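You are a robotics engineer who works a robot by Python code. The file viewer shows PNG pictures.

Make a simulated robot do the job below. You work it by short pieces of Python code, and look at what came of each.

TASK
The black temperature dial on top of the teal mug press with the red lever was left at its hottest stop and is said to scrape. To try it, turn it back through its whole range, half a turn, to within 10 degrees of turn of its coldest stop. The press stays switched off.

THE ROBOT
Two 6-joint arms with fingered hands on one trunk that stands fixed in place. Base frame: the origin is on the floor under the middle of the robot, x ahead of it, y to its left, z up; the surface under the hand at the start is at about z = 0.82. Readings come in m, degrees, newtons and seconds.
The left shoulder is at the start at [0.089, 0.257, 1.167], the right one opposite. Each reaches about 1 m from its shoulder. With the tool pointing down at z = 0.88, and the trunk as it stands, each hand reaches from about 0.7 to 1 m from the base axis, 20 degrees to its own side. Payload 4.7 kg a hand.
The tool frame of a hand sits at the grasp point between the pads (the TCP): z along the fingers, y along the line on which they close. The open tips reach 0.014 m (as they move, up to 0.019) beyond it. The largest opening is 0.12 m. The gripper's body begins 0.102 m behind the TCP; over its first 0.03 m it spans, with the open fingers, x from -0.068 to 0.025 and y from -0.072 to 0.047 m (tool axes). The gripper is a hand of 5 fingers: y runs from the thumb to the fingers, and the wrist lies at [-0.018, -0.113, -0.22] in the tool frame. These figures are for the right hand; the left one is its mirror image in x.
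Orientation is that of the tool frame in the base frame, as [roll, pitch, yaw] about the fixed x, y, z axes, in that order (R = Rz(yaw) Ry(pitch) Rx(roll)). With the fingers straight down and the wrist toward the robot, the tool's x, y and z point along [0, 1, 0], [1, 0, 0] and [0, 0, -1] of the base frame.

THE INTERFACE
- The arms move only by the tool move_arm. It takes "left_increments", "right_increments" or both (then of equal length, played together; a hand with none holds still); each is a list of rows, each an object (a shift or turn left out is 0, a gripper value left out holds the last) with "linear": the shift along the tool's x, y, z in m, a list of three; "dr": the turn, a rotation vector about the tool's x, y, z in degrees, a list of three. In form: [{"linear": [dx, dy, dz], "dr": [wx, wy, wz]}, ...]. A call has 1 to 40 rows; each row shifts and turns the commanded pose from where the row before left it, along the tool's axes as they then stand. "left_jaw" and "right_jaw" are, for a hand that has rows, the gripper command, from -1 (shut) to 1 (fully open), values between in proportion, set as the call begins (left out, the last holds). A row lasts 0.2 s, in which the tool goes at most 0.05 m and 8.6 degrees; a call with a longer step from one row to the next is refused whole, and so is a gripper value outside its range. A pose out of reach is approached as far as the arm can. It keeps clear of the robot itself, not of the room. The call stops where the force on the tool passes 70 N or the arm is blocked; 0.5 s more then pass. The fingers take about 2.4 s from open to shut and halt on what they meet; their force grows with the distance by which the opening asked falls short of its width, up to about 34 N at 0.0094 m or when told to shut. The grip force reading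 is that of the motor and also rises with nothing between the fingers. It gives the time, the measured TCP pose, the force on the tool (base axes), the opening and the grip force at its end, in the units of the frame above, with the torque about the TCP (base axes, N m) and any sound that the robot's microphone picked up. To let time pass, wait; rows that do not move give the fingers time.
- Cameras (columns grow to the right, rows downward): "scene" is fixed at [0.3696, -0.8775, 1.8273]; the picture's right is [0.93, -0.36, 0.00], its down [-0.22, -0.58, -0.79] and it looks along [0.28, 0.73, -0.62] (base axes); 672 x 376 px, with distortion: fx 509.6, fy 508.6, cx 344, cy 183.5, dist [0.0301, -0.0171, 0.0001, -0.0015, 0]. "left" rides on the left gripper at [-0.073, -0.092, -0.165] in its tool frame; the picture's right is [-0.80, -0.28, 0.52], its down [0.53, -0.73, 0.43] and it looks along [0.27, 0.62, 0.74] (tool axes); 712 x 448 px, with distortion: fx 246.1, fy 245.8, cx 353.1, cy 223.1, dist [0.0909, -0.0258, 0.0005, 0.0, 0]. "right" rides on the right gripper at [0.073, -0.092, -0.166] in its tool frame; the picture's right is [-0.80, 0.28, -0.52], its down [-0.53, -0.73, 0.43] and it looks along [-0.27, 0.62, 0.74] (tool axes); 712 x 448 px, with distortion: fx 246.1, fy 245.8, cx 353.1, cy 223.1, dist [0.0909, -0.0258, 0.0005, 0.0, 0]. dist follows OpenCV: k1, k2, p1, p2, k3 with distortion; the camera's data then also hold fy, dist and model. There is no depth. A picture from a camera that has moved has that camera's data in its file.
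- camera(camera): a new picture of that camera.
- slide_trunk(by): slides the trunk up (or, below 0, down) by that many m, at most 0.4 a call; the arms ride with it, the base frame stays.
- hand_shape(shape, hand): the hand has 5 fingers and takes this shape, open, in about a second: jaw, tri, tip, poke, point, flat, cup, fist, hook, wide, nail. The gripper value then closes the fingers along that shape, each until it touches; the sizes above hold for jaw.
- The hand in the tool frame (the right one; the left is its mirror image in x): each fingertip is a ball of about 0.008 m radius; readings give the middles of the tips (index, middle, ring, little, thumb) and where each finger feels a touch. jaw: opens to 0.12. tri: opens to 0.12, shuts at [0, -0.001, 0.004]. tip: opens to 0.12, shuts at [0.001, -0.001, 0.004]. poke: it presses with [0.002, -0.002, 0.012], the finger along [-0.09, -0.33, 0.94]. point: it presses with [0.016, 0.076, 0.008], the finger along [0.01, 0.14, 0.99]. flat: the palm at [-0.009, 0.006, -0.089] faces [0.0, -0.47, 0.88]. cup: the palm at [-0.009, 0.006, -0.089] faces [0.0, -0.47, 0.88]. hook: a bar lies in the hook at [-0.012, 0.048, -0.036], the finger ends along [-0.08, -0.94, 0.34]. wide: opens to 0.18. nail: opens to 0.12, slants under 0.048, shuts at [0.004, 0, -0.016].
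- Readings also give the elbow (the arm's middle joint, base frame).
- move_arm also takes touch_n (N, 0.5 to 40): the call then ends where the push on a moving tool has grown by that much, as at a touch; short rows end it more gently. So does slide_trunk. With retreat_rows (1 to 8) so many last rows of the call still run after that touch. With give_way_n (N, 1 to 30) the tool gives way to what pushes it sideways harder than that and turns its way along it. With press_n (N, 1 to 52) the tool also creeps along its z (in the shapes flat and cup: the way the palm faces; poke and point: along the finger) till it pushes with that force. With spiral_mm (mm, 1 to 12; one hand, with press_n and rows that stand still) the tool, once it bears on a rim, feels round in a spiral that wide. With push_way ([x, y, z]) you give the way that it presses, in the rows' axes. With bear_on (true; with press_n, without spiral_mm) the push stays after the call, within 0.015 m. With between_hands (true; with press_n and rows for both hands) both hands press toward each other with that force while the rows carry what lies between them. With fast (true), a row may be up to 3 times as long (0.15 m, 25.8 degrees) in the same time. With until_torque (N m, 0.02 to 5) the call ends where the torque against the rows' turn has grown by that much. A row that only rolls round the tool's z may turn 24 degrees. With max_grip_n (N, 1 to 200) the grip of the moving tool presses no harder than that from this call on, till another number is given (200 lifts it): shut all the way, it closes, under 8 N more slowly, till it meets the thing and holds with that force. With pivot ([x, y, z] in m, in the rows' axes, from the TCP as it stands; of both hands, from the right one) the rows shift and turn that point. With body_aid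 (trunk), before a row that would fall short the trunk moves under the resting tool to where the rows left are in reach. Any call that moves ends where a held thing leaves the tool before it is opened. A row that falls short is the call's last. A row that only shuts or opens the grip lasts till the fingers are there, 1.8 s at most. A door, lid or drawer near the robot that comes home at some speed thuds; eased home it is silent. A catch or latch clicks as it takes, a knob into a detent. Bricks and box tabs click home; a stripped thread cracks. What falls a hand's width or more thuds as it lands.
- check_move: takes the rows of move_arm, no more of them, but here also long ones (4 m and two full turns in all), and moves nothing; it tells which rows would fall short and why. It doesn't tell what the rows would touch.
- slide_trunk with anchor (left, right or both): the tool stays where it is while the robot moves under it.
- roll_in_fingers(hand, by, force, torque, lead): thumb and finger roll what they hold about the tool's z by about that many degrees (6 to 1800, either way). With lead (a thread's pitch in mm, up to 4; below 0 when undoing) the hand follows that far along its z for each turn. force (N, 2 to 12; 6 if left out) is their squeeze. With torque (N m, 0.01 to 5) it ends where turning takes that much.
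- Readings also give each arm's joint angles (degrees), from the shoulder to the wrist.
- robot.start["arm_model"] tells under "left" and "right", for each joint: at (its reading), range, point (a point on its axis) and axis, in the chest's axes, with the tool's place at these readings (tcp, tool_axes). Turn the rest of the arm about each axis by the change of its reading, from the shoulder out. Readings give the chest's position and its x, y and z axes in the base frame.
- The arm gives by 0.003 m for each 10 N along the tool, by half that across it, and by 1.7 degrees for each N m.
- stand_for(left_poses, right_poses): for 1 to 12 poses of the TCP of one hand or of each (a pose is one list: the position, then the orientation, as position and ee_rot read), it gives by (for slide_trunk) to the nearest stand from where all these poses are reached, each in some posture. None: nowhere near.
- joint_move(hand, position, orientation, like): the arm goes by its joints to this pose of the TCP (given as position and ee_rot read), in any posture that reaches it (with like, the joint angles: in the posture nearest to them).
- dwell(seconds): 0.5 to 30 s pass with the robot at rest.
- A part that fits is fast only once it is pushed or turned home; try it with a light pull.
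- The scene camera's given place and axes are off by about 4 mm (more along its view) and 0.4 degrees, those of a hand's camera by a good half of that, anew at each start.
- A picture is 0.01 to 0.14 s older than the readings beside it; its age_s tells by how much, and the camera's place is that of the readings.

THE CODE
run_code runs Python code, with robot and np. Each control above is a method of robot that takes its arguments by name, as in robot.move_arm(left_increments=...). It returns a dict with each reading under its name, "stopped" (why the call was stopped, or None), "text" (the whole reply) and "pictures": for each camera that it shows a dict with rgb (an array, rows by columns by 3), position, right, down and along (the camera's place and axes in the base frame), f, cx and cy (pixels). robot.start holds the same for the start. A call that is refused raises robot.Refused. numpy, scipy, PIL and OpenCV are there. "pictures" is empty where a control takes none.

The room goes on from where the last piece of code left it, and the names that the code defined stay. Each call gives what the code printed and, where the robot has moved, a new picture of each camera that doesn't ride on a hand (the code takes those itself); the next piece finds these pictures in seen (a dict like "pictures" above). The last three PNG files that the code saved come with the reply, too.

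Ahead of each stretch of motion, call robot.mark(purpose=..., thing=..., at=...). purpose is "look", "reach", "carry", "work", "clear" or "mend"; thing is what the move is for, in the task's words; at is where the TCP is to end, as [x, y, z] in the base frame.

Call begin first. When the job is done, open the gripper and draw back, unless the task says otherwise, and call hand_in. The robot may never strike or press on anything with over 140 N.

Request:
begin()

```text
The code runs in /workdir/runs/start0.
time: 0.0
left_position: [0.7089, -0.0245, 1.4251]
left_ee_rot: [-179.9, -0.1, 90.1]
left_force: [-0.7, -0.1, 0.4]
left_torque: [0.01, -0.01, 0.05]
left_grip_width: 0.1194
left_gripper_force: 0.0
left_shape: jaw
left_fingertips: [[-0.0067, 0.068, 0.004], [0.0133, 0.0687, 0.0054], [0.0327, 0.0697, 0.0002], [0.0513, 0.0671, -0.0219], [-0.0001, -0.0691, 0.0031]]
left_joint angles: [122.9, 8.7, 0.0, 31.9, 13.9, -113.8, 25.0]
left_elbow: [0.4266, 0.1211, 1.3919]
right_position: [0.3418, -0.4674, 1.3382]
right_ee_rot: [-179.9, 0.0, 90.0]
right_force: [0.9, 0.3, -0.1]
right_torque: [-0.01, -0.01, 0.01]
right_grip_width: 0.1195
right_gripper_force: 0.0
right_shape: jaw
right_fingertips: [[0.0066, 0.0682, 0.0039], [-0.0128, 0.0672, 0.0056], [-0.0332, 0.0693, 0.0007], [-0.0509, 0.0675, -0.0226], [-0.0003, -0.0685, 0.0029]]
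right_joint angles: [53.1, 122.8, 0.0, 110.5, 122.4, -93.6, 31.8]
right_elbow: [0.0144, -0.6289, 1.355]
trunk travel left (down, up): [-0.611, 0.329]
chest position: [0.0038, -0.0027, 1.134]
chest axes: [[1.0, 0.0002, -0.0032], [-0.0002, 1.0, 0.0024], [0.0032, -0.0024, 1.0]]
at 0 s; pictures: scene
```

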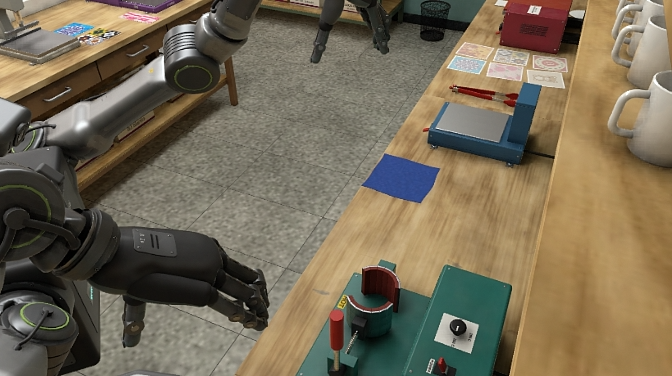

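```python
from PIL import Image
import cv2, json
print(robot.start.keys())
P={}
for c in ['scene','left','right']:
    r=robot.camera(camera=c)
    p=r['pictures'][c]; P[c]=p
    print(c,{k:v for k,v in p.items() if k!='rgb'})
    im=Image.fromarray(p['rgb'])
    if c=='scene':
        im.crop((280,230,540,376)).resize((1300,730),Image.BICUBIC).save('scene_z.png')
    else:
        im.resize((1424,896),Image.BICUBIC).save(c+'.png')
print(robot.start['arm_model'])
```

```text
dict_keys(['stopped', 'text', 'time', 'left_position', 'left_ee_rot', 'left_force', 'left_torque', 'left_grip_width', 'left_gripper_force', 'left_shape', 'left_fingertips', 'left_joint angles', 'left_elbow', 'right_position', 'right_ee_rot', 'right_force', 'right_torque', 'right_grip_width', 'right_gripper_force', 'right_shape', 'right_fingertips', 'right_joint angles', 'right_elbow', 'trunk travel left (down, up)', 'chest position', 'chest axes', 'pictures', 'arm_model'])
scene {'position': array([ 0.3696, -0.8775,  1.8273]), 'right': array([ 0.9345, -0.356 ,  0.    ]), 'down': array([-0.2199, -0.5772, -0.7864]), 'along': array([ 0.28  ,  0.7349, -0.6177]), 'f': 509.6, 'cx': 344.0, 'cy': 183.5, 'fy': 508.6, 'dist': array([ 0.0301, -0.0171,  0.0001, -0.0015,  0.    ]), 'model': 'radial', 'age_s': 0.048}
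left {'position': array([ 0.6171, -0.0988,  1.5913]), 'right': array([-0.2798, -0.8038, -0.525 ]), 'down': array([-0.734 ,  0.5316, -0.4227]), 'along': array([ 0.6188,  0.2671, -0.7388]), 'f': 246.1, 'cx': 353.1, 'cy': 223.1, 'fy': 245.8, 'dist': array([ 0.0909, -0.0258,  0.0005,  0.    ,  0.    ]), 'model': 'radial', 'age_s': 0.021}
right {'position': array([ 0.2485, -0.3946,  1.5028]), 'right': array([ 0.2793, -0.8046,  0.5241]), 'down': array([-0.7334, -0.5311, -0.4244]), 'along': array([ 0.6198, -0.2658, -0.7384]), 'f': 246.1, 'cx': 353.1, 'cy': 223.1, 'fy': 245.8, 'dist': array([ 0.0909, -0.0258,  0.0005,  0.    ,  0.    ]), 'model': 'radial', 'age_s': 0.038}
{'left': {'at': [122.94, 8.71, 0.0, 31.89, 13.93, -113.81, 25.02], 'range': [[-66.0, 170.0], [-23.0, 147.0], [0.0, 0.0], [2.0, 144.0], [-164.0, 164.0], [-115.0, 115.0], [-172.0, 172.0]], 'point': [[0.0664, 0.194, 0.0001], [0.085, 0.2595, 0.0329], [0.1912, 0.2212, 0.0936], [0.4211, 0.124, 0.261], [0.4936, 0.0856, 0.3332], [0.5856, 0.0006, 0.5161], [0.6189, 0.0004, 0.4724]], 'axis': [[0.0009, -0.9561, -0.2932], [-0.5463, -0.2461, 0.8007], [0.0, 0.0, 0.0], [-0.1226, -0.9221, -0.367], [-0.4149, 0.3836, -0.825], [-0.336, -0.9073, -0.2528], [-0.606, 0.0028, 0.7955]], 'slides': [False, False, False, False, False, False, False], 'tcp': [0.7002, -0.0181, 0.2965], 'tool_axes': [[-0.0004, 1.0, -0.0038], [1.0, 0.0005, 0.0053], [0.0053, -0.0039, -1.0]]}, 'right': {'at': [53.07, 122.81, 0.0, 110.47, 122.41, -93.64, 31.76], 'range': [[-66.0, 170.0], [-23.0, 147.0], [0.0, 0.0], [2.0, 144.0], [-164.0, 164.0], [-115.0, 115.0], [-172.0, 172.0]], 'point': [[0.0664, -0.1885, 0.001], [0.0842, -0.2614, 0.0098], [0.0564, -0.373, 0.0662], [0.0111, -0.6256, 0.2226], [0.0777, -0.5943, 0.3034], [0.2188, -0.4773, 0.4281], [0.2521, -0.4775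, 0.3844]], 'axis': [[-0.001, -0.9546, 0.2979], [-0.5984, -0.2381, -0.765], [0.0, 0.0, 0.0], [-0.7714, 0.4294, 0.4697], [0.6364, 0.5278, 0.5626], [0.4188, -0.8488, 0.3226], [0.6061, -0.0032, -0.7954]], 'slides': [False, False, False, False, False, False, False], 'tcp': [0.3334, -0.4603, 0.2083], 'tool_axes': [[-0.0001, 1.0, -0.0041], [1.0, 0.0001, 0.0054], [0.0054, -0.0041, -1.0]]}}
at 0 s; pictures: scene_z.png, left.png, right.png
```

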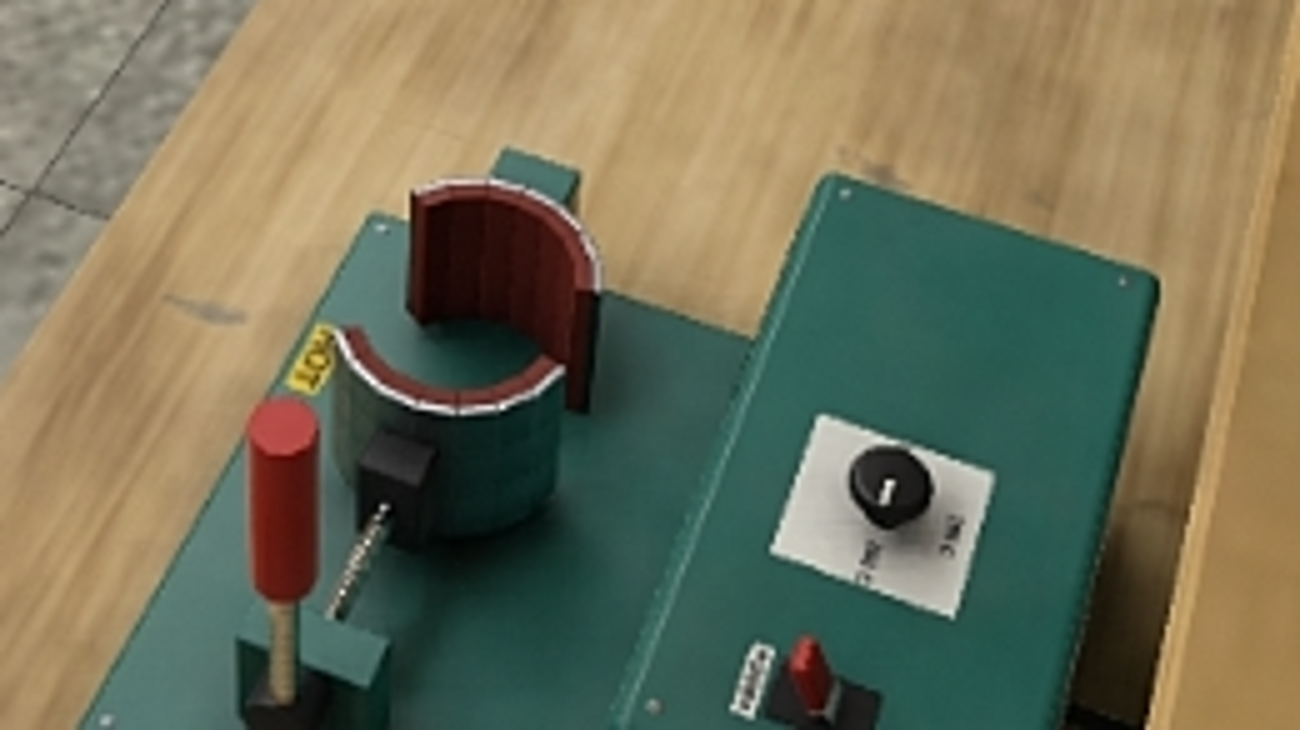

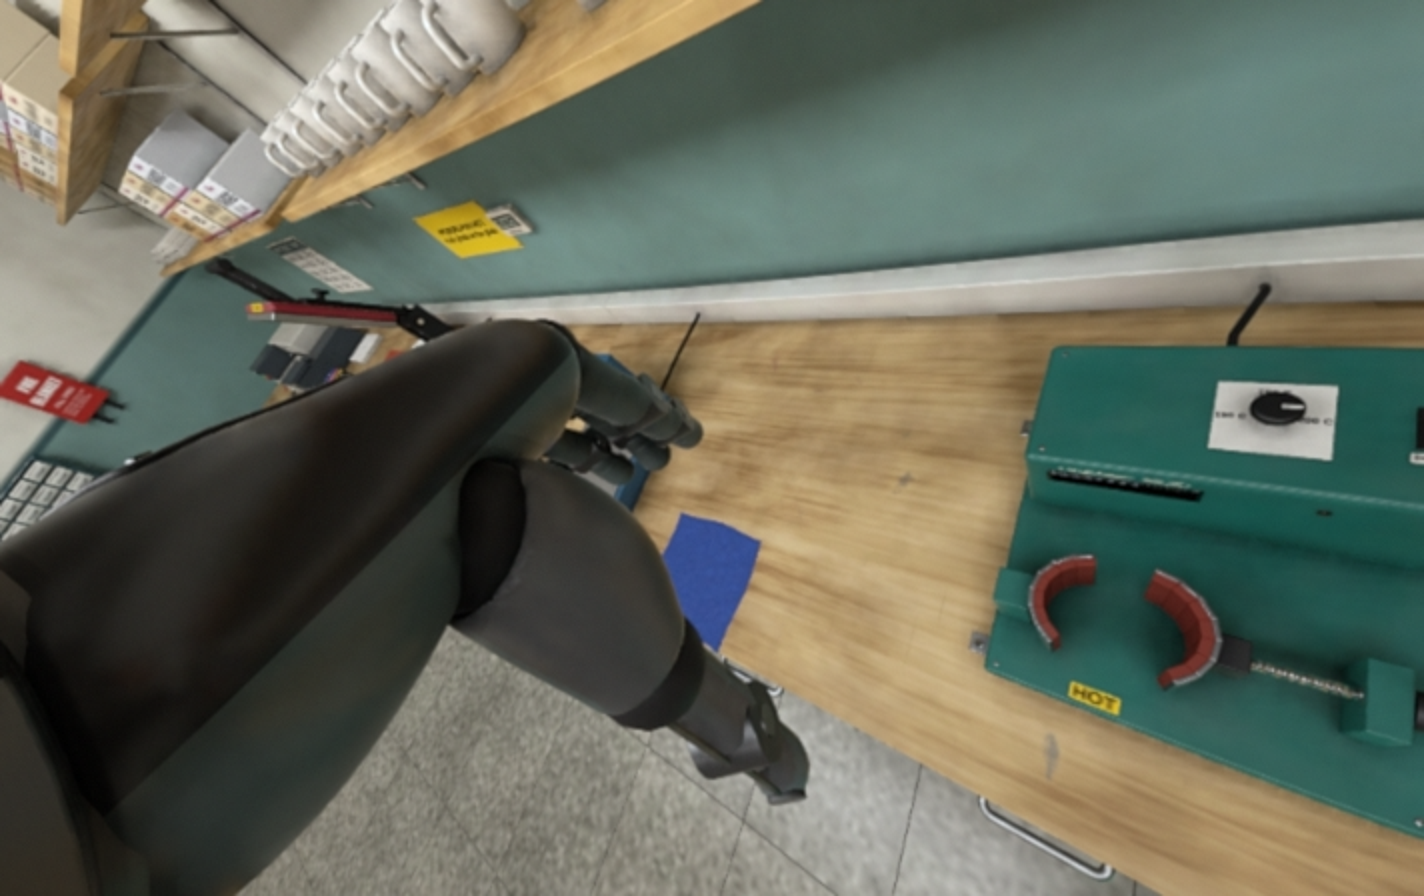

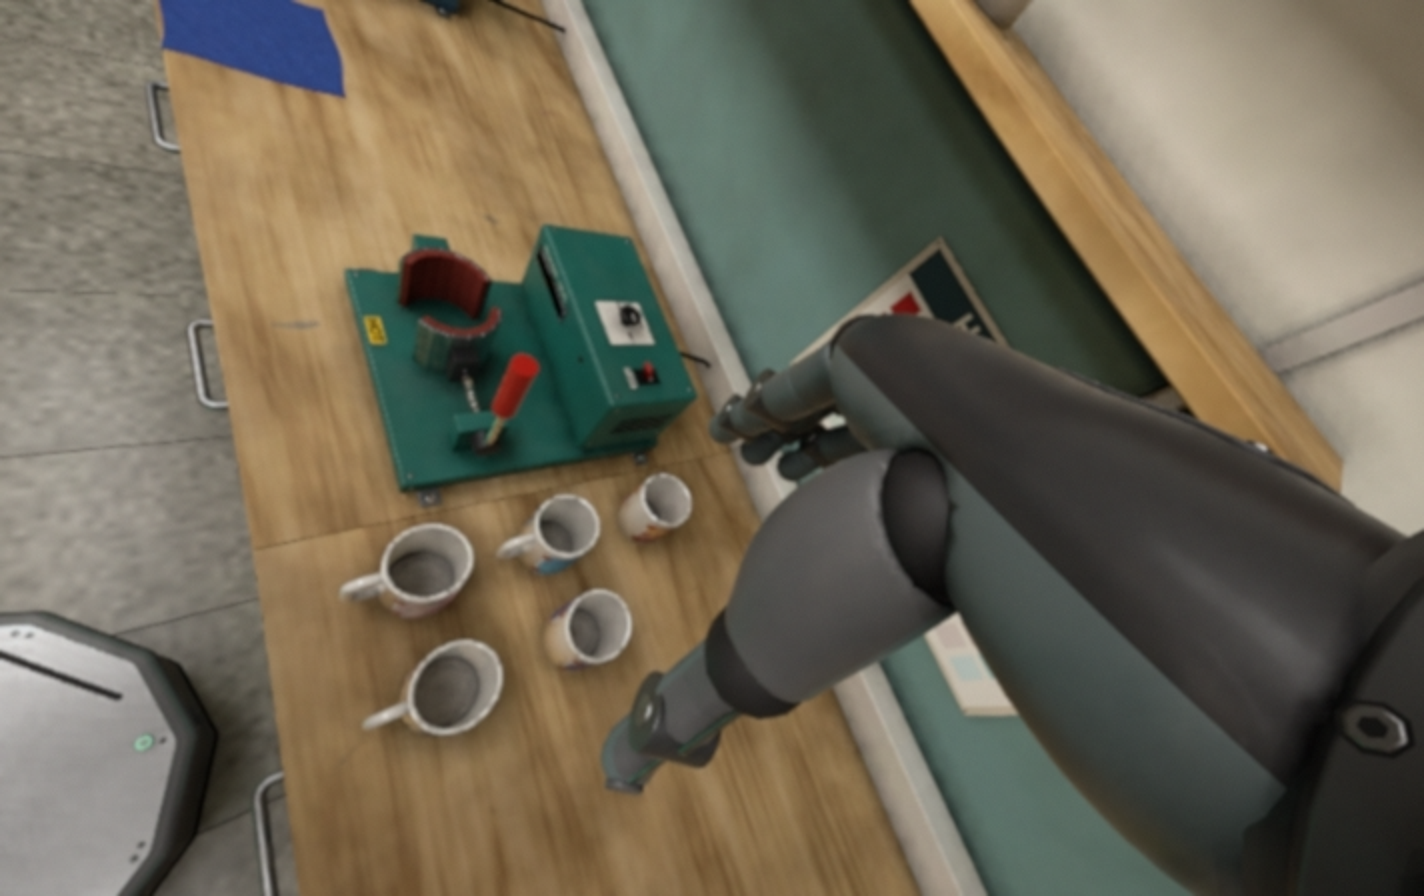

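```python
def crop(p,box,s,name):
    Image.fromarray(p['rgb']).crop(box).resize(((box[2]-box[0])*s,(box[3]-box[1])*s),Image.BICUBIC).save(name)
crop(P['scene'],(420,300,500,376),12,'a.png')
crop(P['left'],(595,180,712,240),10,'b.png')
crop(P['right'],(285,135,355,205),12,'c.png')
```

```text
at 0 s; pictures: a.png, b.png, c.png
```

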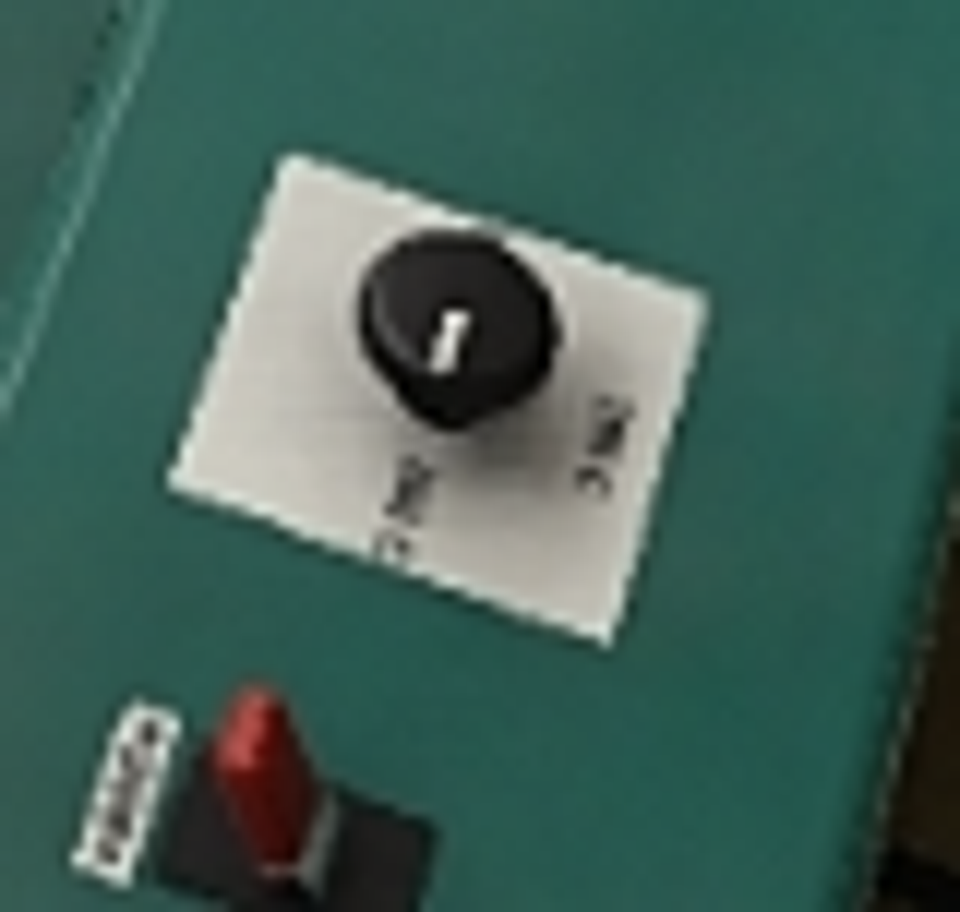

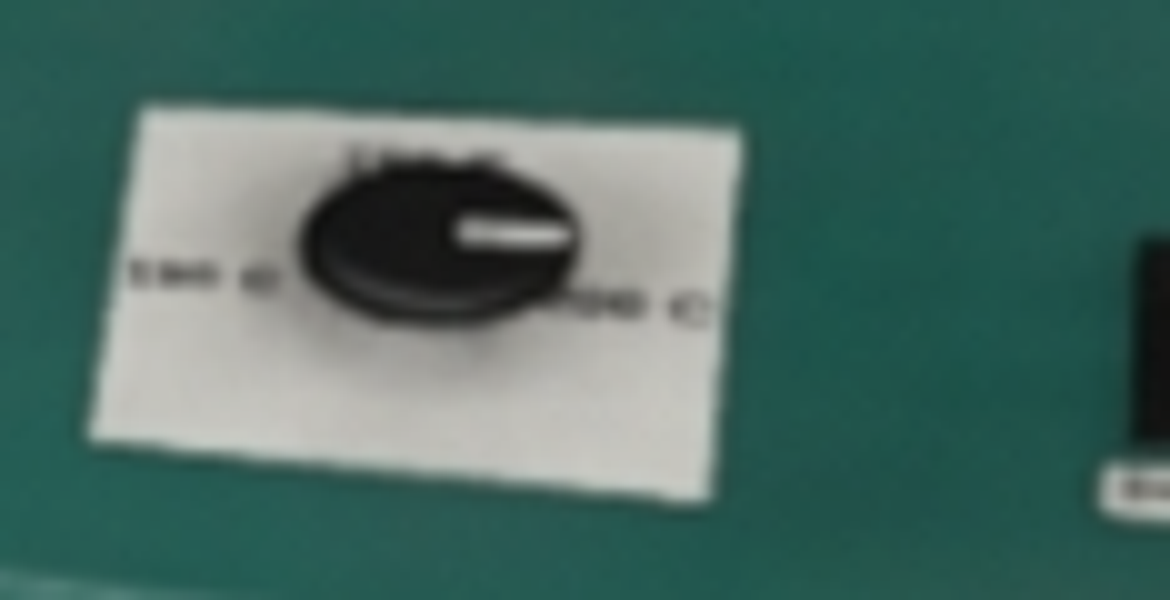

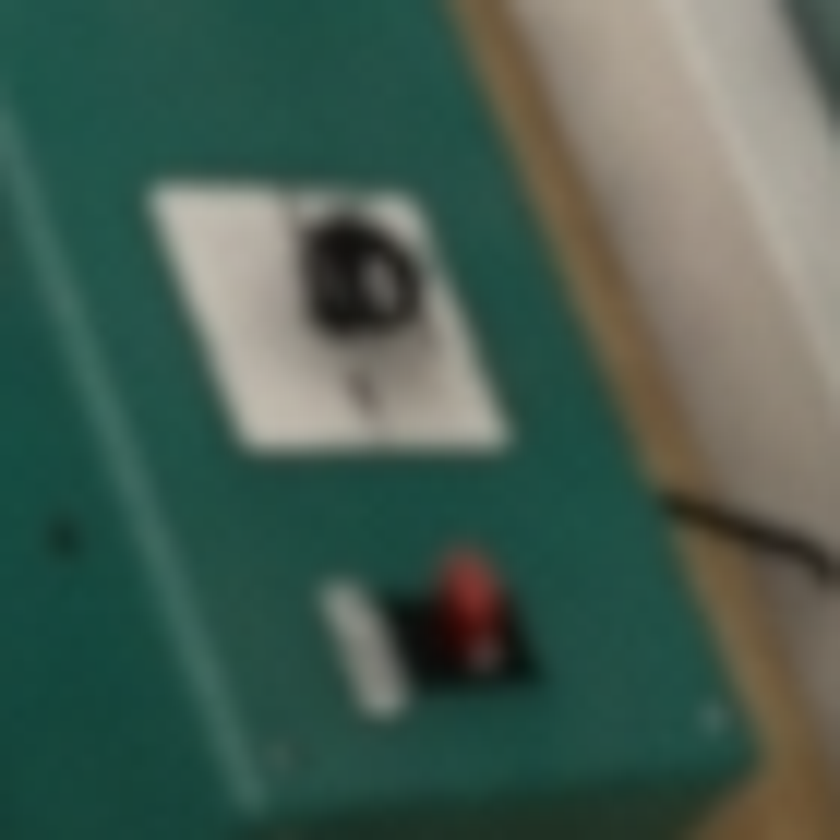

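```python
def ray(p,uv):
    K=np.array([[p['f'],0,p['cx']],[0,p['fy'],p['cy']],[0,0,1]])
    xy=cv2.undistortPoints(np.array([[uv]],float),K,np.array(p['dist'],float))[0,0]
    d=xy[0]*np.array(p['right'])+xy[1]*np.array(p['down'])+np.array(p['along'])
    return np.array(p['position']),d/np.linalg.norm(d)
def proj(p,X):
    K=np.array([[p['f'],0,p['cx']],[0,p['fy'],p['cy']],[0,0,1]])
    R=np.array([p['right'],p['down'],p['along']])
    Xc=(np.atleast_2d(X)-p['position'])@R.T
    return cv2.projectPoints(Xc,np.zeros(3),np.zeros(3),K,np.array(p['dist'],float))[0][:,0]
def tri(obs):
    A=np.zeros((3,3));b=np.zeros(3);rs=[]
    for p,uv in obs:
        o,d=ray(p,uv);M=np.eye(3)-np.outer(d,d);A+=M;b+=M@o;rs.append((o,M))
    X=np.linalg.solve(A,b)
    return X,[round(float(np.linalg.norm(M@(X-o))),4) for o,M in rs]
def onz(p,uv,z):
    o,d=ray(p,uv);return o+d*(z-o[2])/d[2]
S=lambda u,v:(P['scene'],(420+u/12-.5,300+v/12-.5))
L=lambda u,v:(P['left'],(595+u/10-.5,180+v/10-.5))
Rr=lambda u,v:(P['right'],(285+u/12-.5,135+v/12-.5))
np.set_printoptions(precision=4,suppress=True)
pts={
'plate front-left':[S(285,150),L(88,440),Rr(143,186)],
'plate back-left':[S(712,293),L(141,104),Rr(412,194)],
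'plate back-right':[S(610,648),L(744,129),Rr(515,446)],
'plate front-right':[S(166,485),L(712,503),Rr(247,452)],
'ptr in':[S(457,312),L(456,232),Rr(368,260)],
'ptr out':[S(441,372),L(574,236),Rr(388,310)],
'switch top':[S(250,720),Rr(468,575)],
}
for k,o in pts.items(): print(k,*tri(o))
S2=lambda u,v:(P['scene'],(280+u/5-.5,230+v/5-.5))
L2=lambda u,v:(P['left'],(u/2-.5,v/2-.5))
R2=lambda u,v:(P['right'],(u/2-.5,v/2-.5))
pts={'lever top':[S2(283,425),R2(525,364)],
'box BL':[S2(1158,275),L2(1056,347),R2(631,237)],
'box FL':[S2(825,172),L2(1028,455),R2(545,226)],
'base FL':[S2(372,212),L2(986,668),R2(346,269)],
'clamp top':[S2(414,193),L2(1058,644),R2(402,262)],
}
for k,o in pts.items(): print(k,*tri(o))
```

```text
plate front-left [ 0.7872 -0.3429  0.9897] [0.0006, 0.0009, 0.0012]
plate back-left [ 0.8379 -0.3935  0.9914] [0.0011, 0.0015, 0.0021]
plate back-right [ 0.7872 -0.4448  0.9903] [0.0009, 0.0018, 0.0024]
plate front-right [ 0.7367 -0.3939  0.9891] [0.0002, 0.0011, 0.0013]
ptr in [ 0.7862 -0.3941  1.0123] [0.0012, 0.001, 0.0017]
ptr out [ 0.7775 -0.4036  1.0121] [0.0005, 0.0009, 0.0011]
switch top [ 0.7172 -0.4494  1.0171] [0.001, 0.001]
lever top [ 0.5607 -0.3383  1.0822] [0.0013, 0.0013]
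box BL [ 0.9587 -0.3296  0.988 ] [0.0007, 0.0015, 0.0017]
box FL [ 0.857  -0.2301  0.9883] [0.0022, 0.0018, 0.0027]
base FL [ 0.7083 -0.0643  0.8503] [0.0018, 0.0014, 0.0023]
clamp top [ 0.6947 -0.1399  0.9454] [0.0012, 0.0023, 0.0015]
at 0 s; pictures: none, as the robot has not moved
```

```python
from scipy.spatial.transform import Rotation as Rot
C=np.array([0.787,-0.394])
back=np.array([0.7071,-0.7071]); rgt=np.array([-0.7071,-0.7071])
def plane(o1,o2):
    (a,d1),(b,d2)=ray(*o1),ray(*o2); n=np.cross(d1,d2); n/=np.linalg.norm(n); return n,n@a
def line2(pl):
    # horizontal line along rgt: unknown back-offset s and z
    A=[];b=[]
    for n,c in pl:
        A.append([n[:2]@back,n[2]]); b.append(c-n[:2]@C)
    return np.linalg.lstsq(np.array(A),np.array(b),rcond=None)[0]
S0=lambda u,v:(P['scene'],(u,v))
print('shelf front top edge (back offset, z)',line2([plane(S0(588,0),S0(510,372)),plane(R2(925,10),R2(1290,430))]), line2([plane(S0(588,0),S0(510,372)),plane(L2(700,0),L2(290,210))]))
print('cord wall',*tri([L2(1266,287),R2(708,363)]))
X=tri([L2(1266,287),R2(708,363)])[0]; print((X[:2]-C)@back)
# knob outline on z planes
for z in (1.012,1.006):
    print(z,[onz(*o,z) for o in (S(357,312),S(560,330),S(460,228))],[onz(*o,z) for o in (L(298,245),L(583,240),L(440,163),L(440,328))])
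def Rdown(th):
    t=np.radians(th); y=np.array([np.cos(t),np.sin(t),0]); z=np.array([0,0,-1.]); return np.c_[np.cross(y,z),y,z]
def rpy(R): return Rot.from_matrix(R).as_euler('xyz',degrees=True)
for th in range(-120,181,30):
    r=robot.stand_for(right_poses=[[*C,1.005,*rpy(Rdown(th))]])
    print(th,r['text'] if isinstance(r,dict) else r)
```

```text
shelf front top edge (back offset, z) [0.075 1.432] [0.074  1.4447]
cord wall [ 0.9552 -0.561   0.8711] [0.0013, 0.0013]
0.23703077202485578
1.012 [array([ 0.7705, -0.3895,  1.012 ]), array([ 0.7989, -0.4038,  1.012 ]), array([ 0.7942, -0.3812,  1.012 ])] [array([ 0.795 , -0.3776,  1.012 ]), array([ 0.7757, -0.403 ,  1.012 ]), array([ 0.7971, -0.4008,  1.012 ]), array([ 0.7727, -0.3797,  1.012 ])]
1.006 [array([ 0.7735, -0.3859,  1.006 ]), array([ 0.802 , -0.4003,  1.006 ]), array([ 0.7974, -0.3775,  1.006 ])] [array([ 0.7969, -0.3805,  1.006 ]), array([ 0.7773, -0.4062,  1.006 ]), array([ 0.7989, -0.4039,  1.006 ]), array([ 0.7743, -0.3826,  1.006 ])]
-120 by: None
-90 by: 0.2
-60 by: 0.1
-30 by: 0.0
0 by: 0.0
30 by: 0.0
60 by: 0.0
90 by: None
120 by: None
150 by: None
180 by: None
at 0 s; pictures: scene
```

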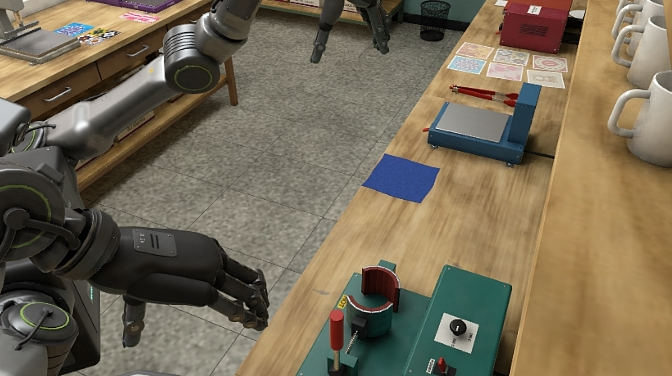

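```python
def Rof(r): return Rot.from_euler('xyz',r['right_ee_rot'],degrees=True).as_matrix()
def rows_from(p0,R0,poses):
    rows=[];p=np.array(p0,float);R=R0
    for q,Q in poses:
        rows.append({'linear':(R.T@(q-p)).tolist(),'dr':Rot.from_matrix(R.T@Q).as_rotvec(degrees=True).tolist()})
        p=np.array(q,float);R=Q
    return rows
def bez(p0,c,p1,R0,R1,n):
    t=np.linspace(0,1,400)[:,None];B=(1-t)**2*p0+2*t*(1-t)*c+t**2*p1
    s=np.r_[0,np.cumsum(np.linalg.norm(np.diff(B,axis=0),axis=1))]
    k=np.arange(n)+.5; v=np.minimum(1,np.minimum(k/3,(n-k)/5)); u=np.cumsum(v)/v.sum()
    rv=Rot.from_matrix(R0.T@R1).as_rotvec()
    return [(np.array([np.interp(x*s[-1],s,B[:,i]) for i in range(3)]),R0@Rot.from_rotvec(rv*x).as_matrix()) for x in u]
st=robot.start
p0=np.array(st['right_position']);R0=Rof(st)
hover=np.array([0.786,-0.394,1.055]);RG=Rdown(0)
poses=bez(p0,np.array([0.75,-0.40,1.21]),hover,R0,RG,17)
rows=rows_from(p0,R0,poses)
print(max(np.linalg.norm(r['linear']) for r in rows))
print(robot.check_move(right_increments=rows+[{'linear':[0,0,0.055]}])['text'])
```

```text
0.04232812988877311
right hand would fall short: row 6, 7, 8, 9, 10, 11, 12, 13, 14, 15, 16, 17, 18 (row 6: joint 2 at its end (1 is at the shoulder); short by 0.02 m and 0.0 degrees; another posture of the arm reaches the last pose; with body_aid the robot looks for a place from which the rows are in reach)
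right fingertips at the last pose, as now bent (base frame): [[0.854, -0.385, 0.997], [0.854, -0.405, 0.996], [0.855, -0.425, 1.001], [0.853, -0.443, 1.023], [0.717, -0.392, 0.998]]
at 0 s; pictures: scene
```

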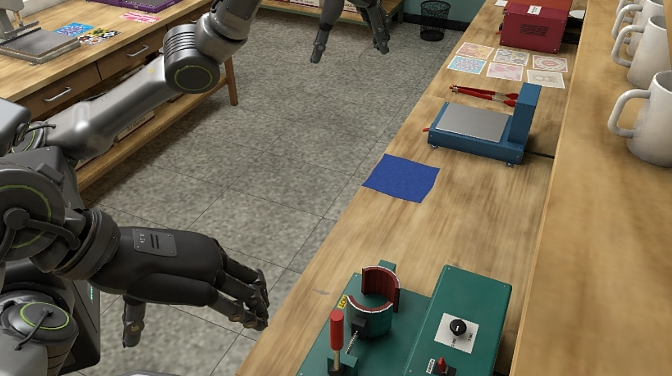

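```python
from scipy.optimize import least_squares
def mk(side):
    m=robot.start['arm_model'][side]
    return dict(at=np.array(m['at']),rng=np.array(m['range']),pt=np.array(m['point']),ax=np.array(m['axis']),tcp=np.array(m['tcp']),T=np.array(m['tool_axes']).T)
M={s:mk(s) for s in('left','right')}
cp=np.array(st['chest position']);cR=np.array(st['chest axes']).T
def fk(q,side='right',dz=0):
    m=M[side];R=np.eye(3);t=np.zeros(3);J=[]
    for i in range(7):
        J.append(R@m['pt'][i]+t)
        if i==2: continue
        a=m['ax'][i]/np.linalg.norm(m['ax'][i])
        Ri=Rot.from_rotvec(a*np.radians(q[i]-m['at'][i])).as_matrix()
        t=R@(m['pt'][i]-Ri@m['pt'][i])+t;R=R@Ri
    o=cp+[0,0,dz]
    return cR@(R@m['tcp']+t)+o,cR@R@m['T'],np.array(J)@cR.T+o
print(fk(M['right']['at'])[:2],st['right_position'])
idx=[0,1,3,4,5,6]
def ik(p,R,q0,side='right',dz=0,lim=True):
    m=M[side]
    def f(x):
        q=np.zeros(7);q[idx]=x;a,B,_=fk(q,side,dz)
        return np.r_[(a-p)*5,Rot.from_matrix(B@R.T).as_rotvec()]
    lo,hi=m['rng'][idx].T
    r=least_squares(f,np.clip(np.array(q0)[idx],lo+.01,hi-.01),bounds=(lo,hi) if lim else (-np.inf,np.inf))
    q=np.zeros(7);q[idx]=r.x;return q,np.linalg.norm(r.fun)
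rng=np.random.default_rng(0)
def allik(p,R,side='right',dz=0,n=25):
    out=[]
    for _ in range(n):
        q,e=ik(p,R,rng.uniform(*M[side]['rng'].T),side,dz)
        if e<1e-3 and not any(np.abs(q-o).max()<2 for o in out): out.append(q)
    return out
np.set_printoptions(precision=3,suppress=True,linewidth=160)
G=np.array([0.787,-0.394,1.003])
for th in(-60,-30,0,30,60):
    for q in allik(G,Rdown(th)): print(th,q.round(0),'elbow',fk(q)[2][3])
print('start sols');
for q in allik(p0,R0): print(q.round(0),fk(q)[2][3])
q=M['right']['at']
for p,R in poses:
    q,e=ik(p,R,q,lim=False);print(p,q.round(0),round(e,3),fk(q)[2][3])
```

```text
(array([ 0.338 , -0.4634,  1.3401]), array([[-0.0003,  1.    ,  0.0022],
       [ 1.    ,  0.0003, -0.0017],
       [-0.0017,  0.0022, -1.    ]])) [0.3418, -0.4674, 1.3382]
-30 [  58.   30.    0.   85.    9. -112.   32.] elbow [ 0.459 -0.411  0.988]
0 [  56.   37.    0.   84.   33. -102.   11.] elbow [ 0.441 -0.458  0.997]
0 [  56.   37.    0.   84. -147.  102. -169.] elbow [ 0.441 -0.458  0.997]
30 [  58.   40.    0.   73. -127.   97.  163.] elbow [ 0.44  -0.477  1.022]
30 [ 58.  40.   0.  73.  53. -97. -17.] elbow [ 0.44  -0.477  1.022]
60 [  65.   40.    0.   54.   65. -103.  -51.] elbow [ 0.461 -0.461  1.066]
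60 [  65.   40.    0.   54. -115.  103.  129.] elbow [ 0.461 -0.461  1.066]
start sols
[  53.  122.    0.  110.  -58.   94. -148.] [ 0.021 -0.632  1.352]
[ 53. 122.   0. 110. 122. -94.  32.] [ 0.021 -0.632  1.352]
[ 0.348 -0.466  1.336] [ 51. 123.   0. 110. 122. -92.  31.] 0.0 [ 0.017 -0.627  1.358]
[ 0.368 -0.463  1.33 ] [ 44. 127.   0. 110. 123. -85.  28.] 0.0 [ 0.01  -0.613  1.378]
[ 0.401 -0.458  1.319] [ 35. 132.   0. 109. 126. -75.  25.] 0.0 [ 0.008 -0.586  1.411]
[ 0.441 -0.451  1.305] [ 24. 138.   0. 107. 130. -64.  21.] 0.0 [ 0.02  -0.553  1.449]
[ 0.48  -0.445  1.29 ] [ 14. 144.   0. 105. 136. -55.  16.] 0.0 [ 0.046 -0.519  1.48 ]
[ 0.519 -0.438  1.274] [  5. 149.   0. 103. 142. -47.  11.] 0.0 [ 0.079 -0.486  1.502]
[ 0.557 -0.432  1.257] [ -3. 154.   0. 100. 150. -41.   5.] 0.0 [ 0.118 -0.455  1.516]
[ 0.595 -0.426  1.239] [-11. 158.   0.  96. 159. -37.  -1.] 0.0 [ 0.16  -0.427  1.521]
[ 0.631 -0.42   1.219] [-18. 163.   0.  92. 168. -34.  -8.] 0.0 [ 0.202 -0.402  1.517]
[ 0.667 -0.414  1.197] [-25. 166.   0.  88. 177. -32. -14.] 0.0 [ 0.243 -0.38   1.507]
[ 0.701 -0.408  1.172] [-31. 170.   0.  83. 186. -31. -20.] 0.0 [ 0.281 -0.362  1.49 ]
[ 0.732 -0.403  1.144] [-37. 173.   0.  79. 193. -31. -24.] 0.0 [ 0.317 -0.348  1.469]
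[ 0.757 -0.399  1.116] [-42. 175.   0.  75. 199. -30. -28.] 0.0 [ 0.345 -0.338  1.446]
[ 0.773 -0.396  1.091] [-46. 177.   0.  73. 203. -29. -30.] 0.0 [ 0.365 -0.332  1.428]
[ 0.781 -0.395  1.071] [-48. 178.   0.  72. 206. -28. -32.] 0.0 [ 0.376 -0.329  1.415]
[ 0.785 -0.394  1.059] [-50. 178.   0.  72. 208. -27. -34.] 0.0 [ 0.382 -0.327  1.408]
[ 0.786 -0.394  1.055] [-50. 178.   0.  72. 208. -27. -34.] 0.0 [ 0.384 -0.327  1.406]
at 0 s; pictures: none, as the robot has not moved
```

```python
mugs=[onz(*R2(u,v),0.925) for u,v in((428,566),(566,525),(667,502),(597,627),(456,686))]
print(np.array(mugs))
lever=np.array([0.561,-0.338,1.085])
def segd(a,b,x):
    t=np.clip((x-a)@(b-a)/((b-a)@(b-a)),0,1);return np.linalg.norm(a+t*(b-a)-x)
box=np.array([[x,y,z] for x in(-0.068,0.028) for y in(-0.079,0.086) for z in(-0.154,0.013)]+[[0.073,-0.092,-0.166]])
def clear(q,dz):
    p,R,J=fk(q,dz=dz);H=box@R.T+p
    el,wr=J[3],J[5]
    dl=min(segd(el,wr,lever-[0,0,h]) for h in(0,.05,.1))
    dm=min(segd(el,wr,m) for m in mugs)
    def shelf(X):
        s=(X[:2]-C)@back
        return np.hypot(max(0,0.075-s),max(0,1.40-X[2]))
    return dict(tcp=p.round(3),el=el.round(2),lever=round(dl,3),hand_lever=round(segd(p,wr,lever),3),mug=round(dm,3),shelf_w=round(shelf(wr),3),shelf_h=round(min(map(shelf,H)),3))
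for dz in(0,0.1,0.15,0.2):
    for th in(-15,0,15,30):
        q,e=ik(G,Rdown(th),[56,37,0,84,33,-102,11],dz=dz);print(dz,th,q.round(0),round(e,3),clear(q,dz))
for dz,th,hz in((0.12,10,1.07),):
    q1,e=ik(np.array([*C,hz]),Rdown(th),[56,37,0,84,33,-102,11],dz=dz);print(q1,e)
    for t in np.linspace(0,1,11):
        q=M['right']['at']*(1-t)+q1*t;print(round(t,1),clear(q,dz),fk(q)[1][:,2])
```

```text
[[ 0.399 -0.367  0.925]
 [ 0.506 -0.468  0.925]
 [ 0.608 -0.575  0.925]
 [ 0.417 -0.555  0.925]
 [ 0.316 -0.452  0.925]]
0 -15 [  57.   34.    0.   85.   21. -107.   22.] 0.0 {'tcp': array([ 0.787, -0.394,  1.003]), 'el': array([ 0.45, -0.44,  0.99]), 'lever': np.float64(0.075), 'hand_lever': np.float64(0.17), 'mug': np.float64(0.092), 'shelf_w': np.float64(0.241), 'shelf_h': np.float64(0.243)}
0 0 [  56.   37.    0.   84.   33. -102.   11.] 0.0 {'tcp': array([ 0.787, -0.394,  1.003]), 'el': array([ 0.44, -0.46,  1.  ]), 'lever': np.float64(0.1), 'hand_lever': np.float64(0.177), 'mug': np.float64(0.098), 'shelf_w': np.float64(0.227), 'shelf_h': np.float64(0.243)}
0 15 [ 57.  39.   0.  79.  44. -99.  -2.] 0.0 {'tcp': array([ 0.787, -0.394,  1.003]), 'el': array([ 0.44, -0.47,  1.01]), 'lever': np.float64(0.122), 'hand_lever': np.float64(0.19), 'mug': np.float64(0.108), 'shelf_w': np.float64(0.211), 'shelf_h': np.float64(0.243)}
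0 30 [ 58.  40.   0.  73.  53. -97. -17.] 0.0 {'tcp': array([ 0.787, -0.394,  1.003]), 'el': array([ 0.44, -0.48,  1.02]), 'lever': np.float64(0.137), 'hand_lever': np.float64(0.205), 'mug': np.float64(0.118), 'shelf_w': np.float64(0.197), 'shelf_h': np.float64(0.243)}
0.1 -15 [ 48.  30.   0.  86.  18. -98.  22.] 0.0 {'tcp': array([ 0.787, -0.394,  1.003]), 'el': array([ 0.42, -0.43,  1.02]), 'lever': np.float64(0.08), 'hand_lever': np.float64(0.17), 'mug': np.float64(0.12), 'shelf_w': np.float64(0.241), 'shelf_h': np.float64(0.243)}
0.1 0 [ 47.  33.   0.  84.  30. -94.  10.] 0.0 {'tcp': array([ 0.787, -0.394,  1.003]), 'el': array([ 0.41, -0.45,  1.03]), 'lever': np.float64(0.105), 'hand_lever': np.float64(0.177), 'mug': np.float64(0.138), 'shelf_w': np.float64(0.227), 'shelf_h': np.float64(0.243)}
0.1 15 [ 48.  36.   0.  80.  41. -91.  -4.] 0.0 {'tcp': array([ 0.787, -0.394,  1.003]), 'el': array([ 0.41, -0.47,  1.04]), 'lever': np.float64(0.127), 'hand_lever': np.float64(0.19), 'mug': np.float64(0.149), 'shelf_w': np.float64(0.211), 'shelf_h': np.float64(0.243)}
0.1 30 [ 50.  37.   0.  74.  51. -90. -20.] 0.0 {'tcp': array([ 0.787, -0.394,  1.003]), 'el': array([ 0.41, -0.47,  1.06]), 'lever': np.float64(0.142), 'hand_lever': np.float64(0.205), 'mug': np.float64(0.158), 'shelf_w': np.float64(0.197), 'shelf_h': np.float64(0.243)}
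0.15 -15 [ 44.  28.   0.  85.  16. -93.  22.] 0.0 {'tcp': array([ 0.787, -0.394,  1.003]), 'el': array([ 0.4 , -0.42,  1.05]), 'lever': np.float64(0.086), 'hand_lever': np.float64(0.17), 'mug': np.float64(0.135), 'shelf_w': np.float64(0.241), 'shelf_h': np.float64(0.243)}
0.15 0 [ 44.  31.   0.  83.  28. -89.   9.] 0.0 {'tcp': array([ 0.787, -0.394,  1.003]), 'el': array([ 0.39, -0.45,  1.06]), 'lever': np.float64(0.109), 'hand_lever': np.float64(0.177), 'mug': np.float64(0.152), 'shelf_w': np.float64(0.227), 'shelf_h': np.float64(0.243)}
0.15 15 [ 44.  34.   0.  79.  39. -86.  -6.] 0.0 {'tcp': array([ 0.787, -0.394,  1.003]), 'el': array([ 0.39, -0.46,  1.07]), 'lever': np.float64(0.13), 'hand_lever': np.float64(0.19), 'mug': np.float64(0.163), 'shelf_w': np.float64(0.211), 'shelf_h': np.float64(0.243)}
0.15 30 [ 46.  35.   0.  73.  50. -86. -23.] 0.0 {'tcp': array([ 0.787, -0.394,  1.003]), 'el': array([ 0.4 , -0.47,  1.08]), 'lever': np.float64(0.145), 'hand_lever': np.float64(0.205), 'mug': np.float64(0.181), 'shelf_w': np.float64(0.197), 'shelf_h': np.float64(0.243)}
0.2 -15 [ 41.  26.   0.  83.  14. -88.  21.] 0.0 {'tcp': array([ 0.787, -0.394,  1.003]), 'el': array([ 0.38, -0.42,  1.07]), 'lever': np.float64(0.094), 'hand_lever': np.float64(0.17), 'mug': np.float64(0.157), 'shelf_w': np.float64(0.241), 'shelf_h': np.float64(0.243)}
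0.2 0 [ 40.  29.   0.  81.  26. -84.   7.] 0.0 {'tcp': array([ 0.787, -0.394,  1.003]), 'el': array([ 0.38, -0.44,  1.08]), 'lever': np.float64(0.115), 'hand_lever': np.float64(0.177), 'mug': np.float64(0.169), 'shelf_w': np.float64(0.227), 'shelf_h': np.float64(0.243)}
0.2 15 [ 41.  32.   0.  77.  38. -81.  -8.] 0.0 {'tcp': array([ 0.787, -0.394,  1.003]), 'el': array([ 0.38, -0.45,  1.09]), 'lever': np.float64(0.135), 'hand_lever': np.float64(0.19), 'mug': np.float64(0.181), 'shelf_w': np.float64(0.211), 'shelf_h': np.float64(0.243)}
0.2 30 [ 43.  33.   0.  70.  48. -82. -25.] 0.0 {'tcp': array([ 0.787, -0.394,  1.003]), 'el': array([ 0.39, -0.46,  1.11]), 'lever': np.float64(0.15), 'hand_lever': np.float64(0.205), 'mug': np.float64(0.201), 'shelf_w': np.float64(0.197), 'shelf_h': np.float64(0.243)}
[ 51.418  36.632   0.     81.948  38.724 -95.447   1.861] 4.9269988996548755e-12
0.0 {'tcp': array([ 0.338, -0.463,  1.46 ]), 'el': array([ 0.02, -0.63,  1.48]), 'lever': np.float64(0.692), 'hand_lever': np.float64(0.454), 'mug': np.float64(0.651), 'shelf_w': np.float64(0.412), 'shelf_h': np.float64(0.234)} [ 0.002 -0.002 -1.   ]
0.1 {'tcp': array([ 0.391, -0.49 ,  1.449]), 'el': array([ 0.07, -0.65,  1.44]), 'lever': np.float64(0.658), 'hand_lever': np.float64(0.429), 'mug': np.float64(0.609), 'shelf_w': np.float64(0.359), 'shelf_h': np.float64(0.179)} [ 0.055  0.004 -0.998]
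0.2 {'tcp': array([ 0.445, -0.511,  1.43 ]), 'el': array([ 0.12, -0.67,  1.41]), 'lever': np.float64(0.618), 'hand_lever': np.float64(0.403), 'mug': np.float64(0.563), 'shelf_w': np.float64(0.307), 'shelf_h': np.float64(0.126)} [ 0.099  0.015 -0.995]
0.3 {'tcp': array([ 0.5  , -0.526,  1.405]), 'el': array([ 0.17, -0.67,  1.37]), 'lever': np.float64(0.571), 'hand_lever': np.float64(0.376), 'mug': np.float64(0.516), 'shelf_w': np.float64(0.259), 'shelf_h': np.float64(0.077)} [ 0.131  0.027 -0.991]
0.4 {'tcp': array([ 0.554, -0.534,  1.372]), 'el': array([ 0.22, -0.67,  1.33]), 'lever': np.float64(0.52), 'hand_lever': np.float64(0.348), 'mug': np.float64(0.462), 'shelf_w': np.float64(0.214), 'shelf_h': np.float64(0.044)} [ 0.15   0.039 -0.988]
0.5 {'tcp': array([ 0.607, -0.534,  1.333]), 'el': array([ 0.26, -0.65,  1.28]), 'lever': np.float64(0.465), 'hand_lever': np.float64(0.319), 'mug': np.float64(0.403), 'shelf_w': np.float64(0.176), 'shelf_h': np.float64(0.009)} [ 0.156  0.047 -0.987]
0.6 {'tcp': array([ 0.655, -0.525,  1.287]), 'el': array([ 0.31, -0.63,  1.24]), 'lever': np.float64(0.406), 'hand_lever': np.float64(0.291), 'mug': np.float64(0.344), 'shelf_w': np.float64(0.146), 'shelf_h': np.float64(0.0)} [ 0.148  0.051 -0.988]
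0.7 {'tcp': array([ 0.699, -0.507,  1.236]), 'el': array([ 0.34, -0.6 ,  1.2 ]), 'lever': np.float64(0.345), 'hand_lever': np.float64(0.266), 'mug': np.float64(0.288), 'shelf_w': np.float64(0.124), 'shelf_h': np.float64(0.002)} [ 0.127  0.05  -0.991]
0.8 {'tcp': array([ 0.737, -0.479,  1.182]), 'el': array([ 0.38, -0.56,  1.16]), 'lever': np.float64(0.281), 'hand_lever': np.float64(0.245), 'mug': np.float64(0.238), 'shelf_w': np.float64(0.114), 'shelf_h': np.float64(0.058)} [ 0.094  0.041 -0.995]
0.9 {'tcp': array([ 0.766, -0.441,  1.126]), 'el': array([ 0.4 , -0.52,  1.12]), 'lever': np.float64(0.214), 'hand_lever': np.float64(0.228), 'mug': np.float64(0.201), 'shelf_w': np.float64(0.129), 'shelf_h': np.float64(0.117)} [ 0.051  0.025 -0.998]
1.0 {'tcp': array([ 0.787, -0.394,  1.07 ]), 'el': array([ 0.42, -0.47,  1.09]), 'lever': np.float64(0.146), 'hand_lever': np.float64(0.209), 'mug': np.float64(0.184), 'shelf_w': np.float64(0.167), 'shelf_h': np.float64(0.176)} [ 0.  0. -1.]
at 0 s; pictures: none, as the robot has not moved
```

```python
box=np.array([[x,y,z] for x in(-0.068,0.028) for y,z in((0.086,0.013),(0.086,-0.10),(0.047,-0.132),(0.02,-0.16),(-0.079,0.013),(-0.079,-0.154))]+[[0.1,-0.092,-0.166]])
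def path(dz,tgt,th,show=False):
    q1,e=ik(np.array(tgt),Rdown(th),[56,37,0,84,33,-102,11],dz=dz)
    cs=[clear(M['right']['at']*(1-t)+q1*t,dz) for t in np.linspace(0,1,31)]
    a=cs[0]['tcp'];dev=max(segd(a,np.array(tgt),c['tcp']) for c in cs)
    print(dz,tgt,th,q1.round(0),round(e,3),{k:float(min(c[k] for c in cs)) for k in('lever','hand_lever','mug','shelf_w','shelf_h')},'dev',round(dev,3))
    return q1
for dz in(0,0.08,0.12,0.15):
    for tgt,th in(([0.787,-0.394,1.06],15),([0.787,-0.394,1.06],0),([0.76,-0.36,1.08],15),([0.73,-0.33,1.10],15),([0.70,-0.33,1.15],15),([0.70,-0.33,1.15],0),([0.65,-0.33,1.2],15)):
        path(dz,tgt,th)
```

```text
0 [0.787, -0.394, 1.06] 15 [  62.   40.    0.   77.   45. -102.   -2.] 0.0 {'lever': 0.132, 'hand_lever': 0.208, 'mug': 0.135, 'shelf_w': 0.124, 'shelf_h': 0.035} dev 0.124
0 [0.787, -0.394, 1.06] 0 [  62.   38.    0.   81.   34. -106.   11.] 0.0 {'lever': 0.113, 'hand_lever': 0.2, 'mug': 0.124, 'shelf_w': 0.141, 'shelf_h': 0.035} dev 0.126
0 [0.76, -0.36, 1.08] 15 [  62.   39.    0.   85.   45. -108.    4.] 0.0 {'lever': 0.121, 'hand_lever': 0.182, 'mug': 0.131, 'shelf_w': 0.155, 'shelf_h': 0.056} dev 0.115
0 [0.73, -0.33, 1.1] 15 [  63.   38.    0.   92.   46. -114.   10.] 0.0 {'lever': 0.114, 'hand_lever': 0.157, 'mug': 0.131, 'shelf_w': 0.187, 'shelf_h': 0.077} dev 0.11
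0 [0.7, -0.33, 1.15] 15 [  66.   43.    0.   96.   54. -115.   15.] 0.057 {'lever': 0.152, 'hand_lever': 0.15, 'mug': 0.161, 'shelf_w': 0.206, 'shelf_h': 0.086} dev 0.097
0 [0.7, -0.33, 1.15] 0 [  64.   43.    0.  100.   48. -115.   27.] 0.146 {'lever': 0.149, 'hand_lever': 0.152, 'mug': 0.152, 'shelf_w': 0.22, 'shelf_h': 0.085} dev 0.098
0 [0.65, -0.33, 1.2] 15 [  67.   50.    0.  102.   66. -115.   24.] 0.125 {'lever': 0.207, 'hand_lever': 0.142, 'mug': 0.19, 'shelf_w': 0.241, 'shelf_h': 0.11} dev 0.078
0.08 [0.787, -0.394, 1.06] 15 [ 54.  38.   0.  80.  43. -97.  -2.] 0.0 {'lever': 0.143, 'hand_lever': 0.208, 'mug': 0.165, 'shelf_w': 0.113, 'shelf_h': 0.001} dev 0.128
0.08 [0.787, -0.394, 1.06] 0 [  54.   36.    0.   84.   32. -100.   11.] 0.0 {'lever': 0.124, 'hand_lever': 0.2, 'mug': 0.155, 'shelf_w': 0.131, 'shelf_h': 0.003} dev 0.13
0.08 [0.76, -0.36, 1.08] 15 [  54.   37.    0.   88.   43. -103.    4.] 0.0 {'lever': 0.133, 'hand_lever': 0.182, 'mug': 0.159, 'shelf_w': 0.147, 'shelf_h': 0.026} dev 0.118
0.08 [0.73, -0.33, 1.1] 15 [  54.   36.    0.   96.   43. -109.    9.] 0.0 {'lever': 0.128, 'hand_lever': 0.159, 'mug': 0.157, 'shelf_w': 0.181, 'shelf_h': 0.05} dev 0.112
0.08 [0.7, -0.33, 1.15] 15 [  58.   39.    0.  100.   49. -114.   14.] 0.0 {'lever': 0.158, 'hand_lever': 0.153, 'mug': 0.184, 'shelf_w': 0.206, 'shelf_h': 0.065} dev 0.1
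0.08 [0.7, -0.33, 1.15] 0 [  56.   38.    0.  104.   41. -115.   25.] 0.078 {'lever': 0.152, 'hand_lever': 0.155, 'mug': 0.174, 'shelf_w': 0.219, 'shelf_h': 0.06} dev 0.104
0.08 [0.65, -0.33, 1.2] 15 [  59.   47.    0.  108.   61. -115.   23.] 0.06 {'lever': 0.214, 'hand_lever': 0.144, 'mug': 0.21, 'shelf_w': 0.241, 'shelf_h': 0.097} dev 0.08
0.12 [0.787, -0.394, 1.06] 15 [ 51.  37.   0.  80.  42. -94.  -3.] 0.0 {'lever': 0.148, 'hand_lever': 0.208, 'mug': 0.183, 'shelf_w': 0.107, 'shelf_h': 0.0} dev 0.133
0.12 [0.787, -0.394, 1.06] 0 [ 50.  35.   0.  85.  31. -97.  11.] 0.0 {'lever': 0.129, 'hand_lever': 0.2, 'mug': 0.173, 'shelf_w': 0.126, 'shelf_h': 0.0} dev 0.135
0.12 [0.76, -0.36, 1.08] 15 [  50.   36.    0.   89.   41. -100.    3.] 0.0 {'lever': 0.14, 'hand_lever': 0.182, 'mug': 0.177, 'shelf_w': 0.142, 'shelf_h': 0.012} dev 0.122
0.12 [0.73, -0.33, 1.1] 15 [  50.   34.    0.   97.   41. -106.    8.] 0.0 {'lever': 0.135, 'hand_lever': 0.159, 'mug': 0.173, 'shelf_w': 0.178, 'shelf_h': 0.038} dev 0.115
0.12 [0.7, -0.33, 1.15] 15 [  53.   38.    0.  102.   47. -112.   13.] 0.0 {'lever': 0.167, 'hand_lever': 0.154, 'mug': 0.197, 'shelf_w': 0.204, 'shelf_h': 0.057} dev 0.102
0.12 [0.7, -0.33, 1.15] 0 [  53.   36.    0.  105.   37. -115.   24.] 0.04 {'lever': 0.153, 'hand_lever': 0.154, 'mug': 0.186, 'shelf_w': 0.218, 'shelf_h': 0.049} dev 0.108
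0.12 [0.65, -0.33, 1.2] 15 [  55.   45.    0.  110.   57. -115.   22.] 0.03 {'lever': 0.217, 'hand_lever': 0.145, 'mug': 0.22, 'shelf_w': 0.241, 'shelf_h': 0.091} dev 0.084
0.15 [0.787, -0.394, 1.06] 15 [ 48.  36.   0.  80.  41. -91.  -4.] 0.0 {'lever': 0.153, 'hand_lever': 0.208, 'mug': 0.195, 'shelf_w': 0.102, 'shelf_h': 0.0} dev 0.138
0.15 [0.787, -0.394, 1.06] 0 [ 48.  33.   0.  84.  30. -94.  10.] 0.0 {'lever': 0.134, 'hand_lever': 0.2, 'mug': 0.184, 'shelf_w': 0.121, 'shelf_h': 0.0} dev 0.14
0.15 [0.76, -0.36, 1.08] 15 [ 48.  35.   0.  89.  40. -97.   2.] 0.0 {'lever': 0.145, 'hand_lever': 0.182, 'mug': 0.189, 'shelf_w': 0.139, 'shelf_h': 0.001} dev 0.126
0.15 [0.73, -0.33, 1.1] 15 [  47.   33.    0.   97.   40. -104.    7.] 0.0 {'lever': 0.141, 'hand_lever': 0.159, 'mug': 0.181, 'shelf_w': 0.175, 'shelf_h': 0.03} dev 0.119
0.15 [0.7, -0.33, 1.15] 15 [  50.   37.    0.  103.   45. -110.   12.] 0.0 {'lever': 0.174, 'hand_lever': 0.154, 'mug': 0.205, 'shelf_w': 0.201, 'shelf_h': 0.052} dev 0.104
0.15 [0.7, -0.33, 1.15] 0 [  50.   34.    0.  106.   33. -115.   22.] 0.009 {'lever': 0.155, 'hand_lever': 0.154, 'mug': 0.197, 'shelf_w': 0.216, 'shelf_h': 0.042} dev 0.112
0.15 [0.65, -0.33, 1.2] 15 [  52.   43.    0.  111.   54. -115.   21.] 0.007 {'lever': 0.218, 'hand_lever': 0.146, 'mug': 0.228, 'shelf_w': 0.24, 'shelf_h': 0.088} dev 0.087
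at 0 s; pictures: none, as the robot has not moved
```

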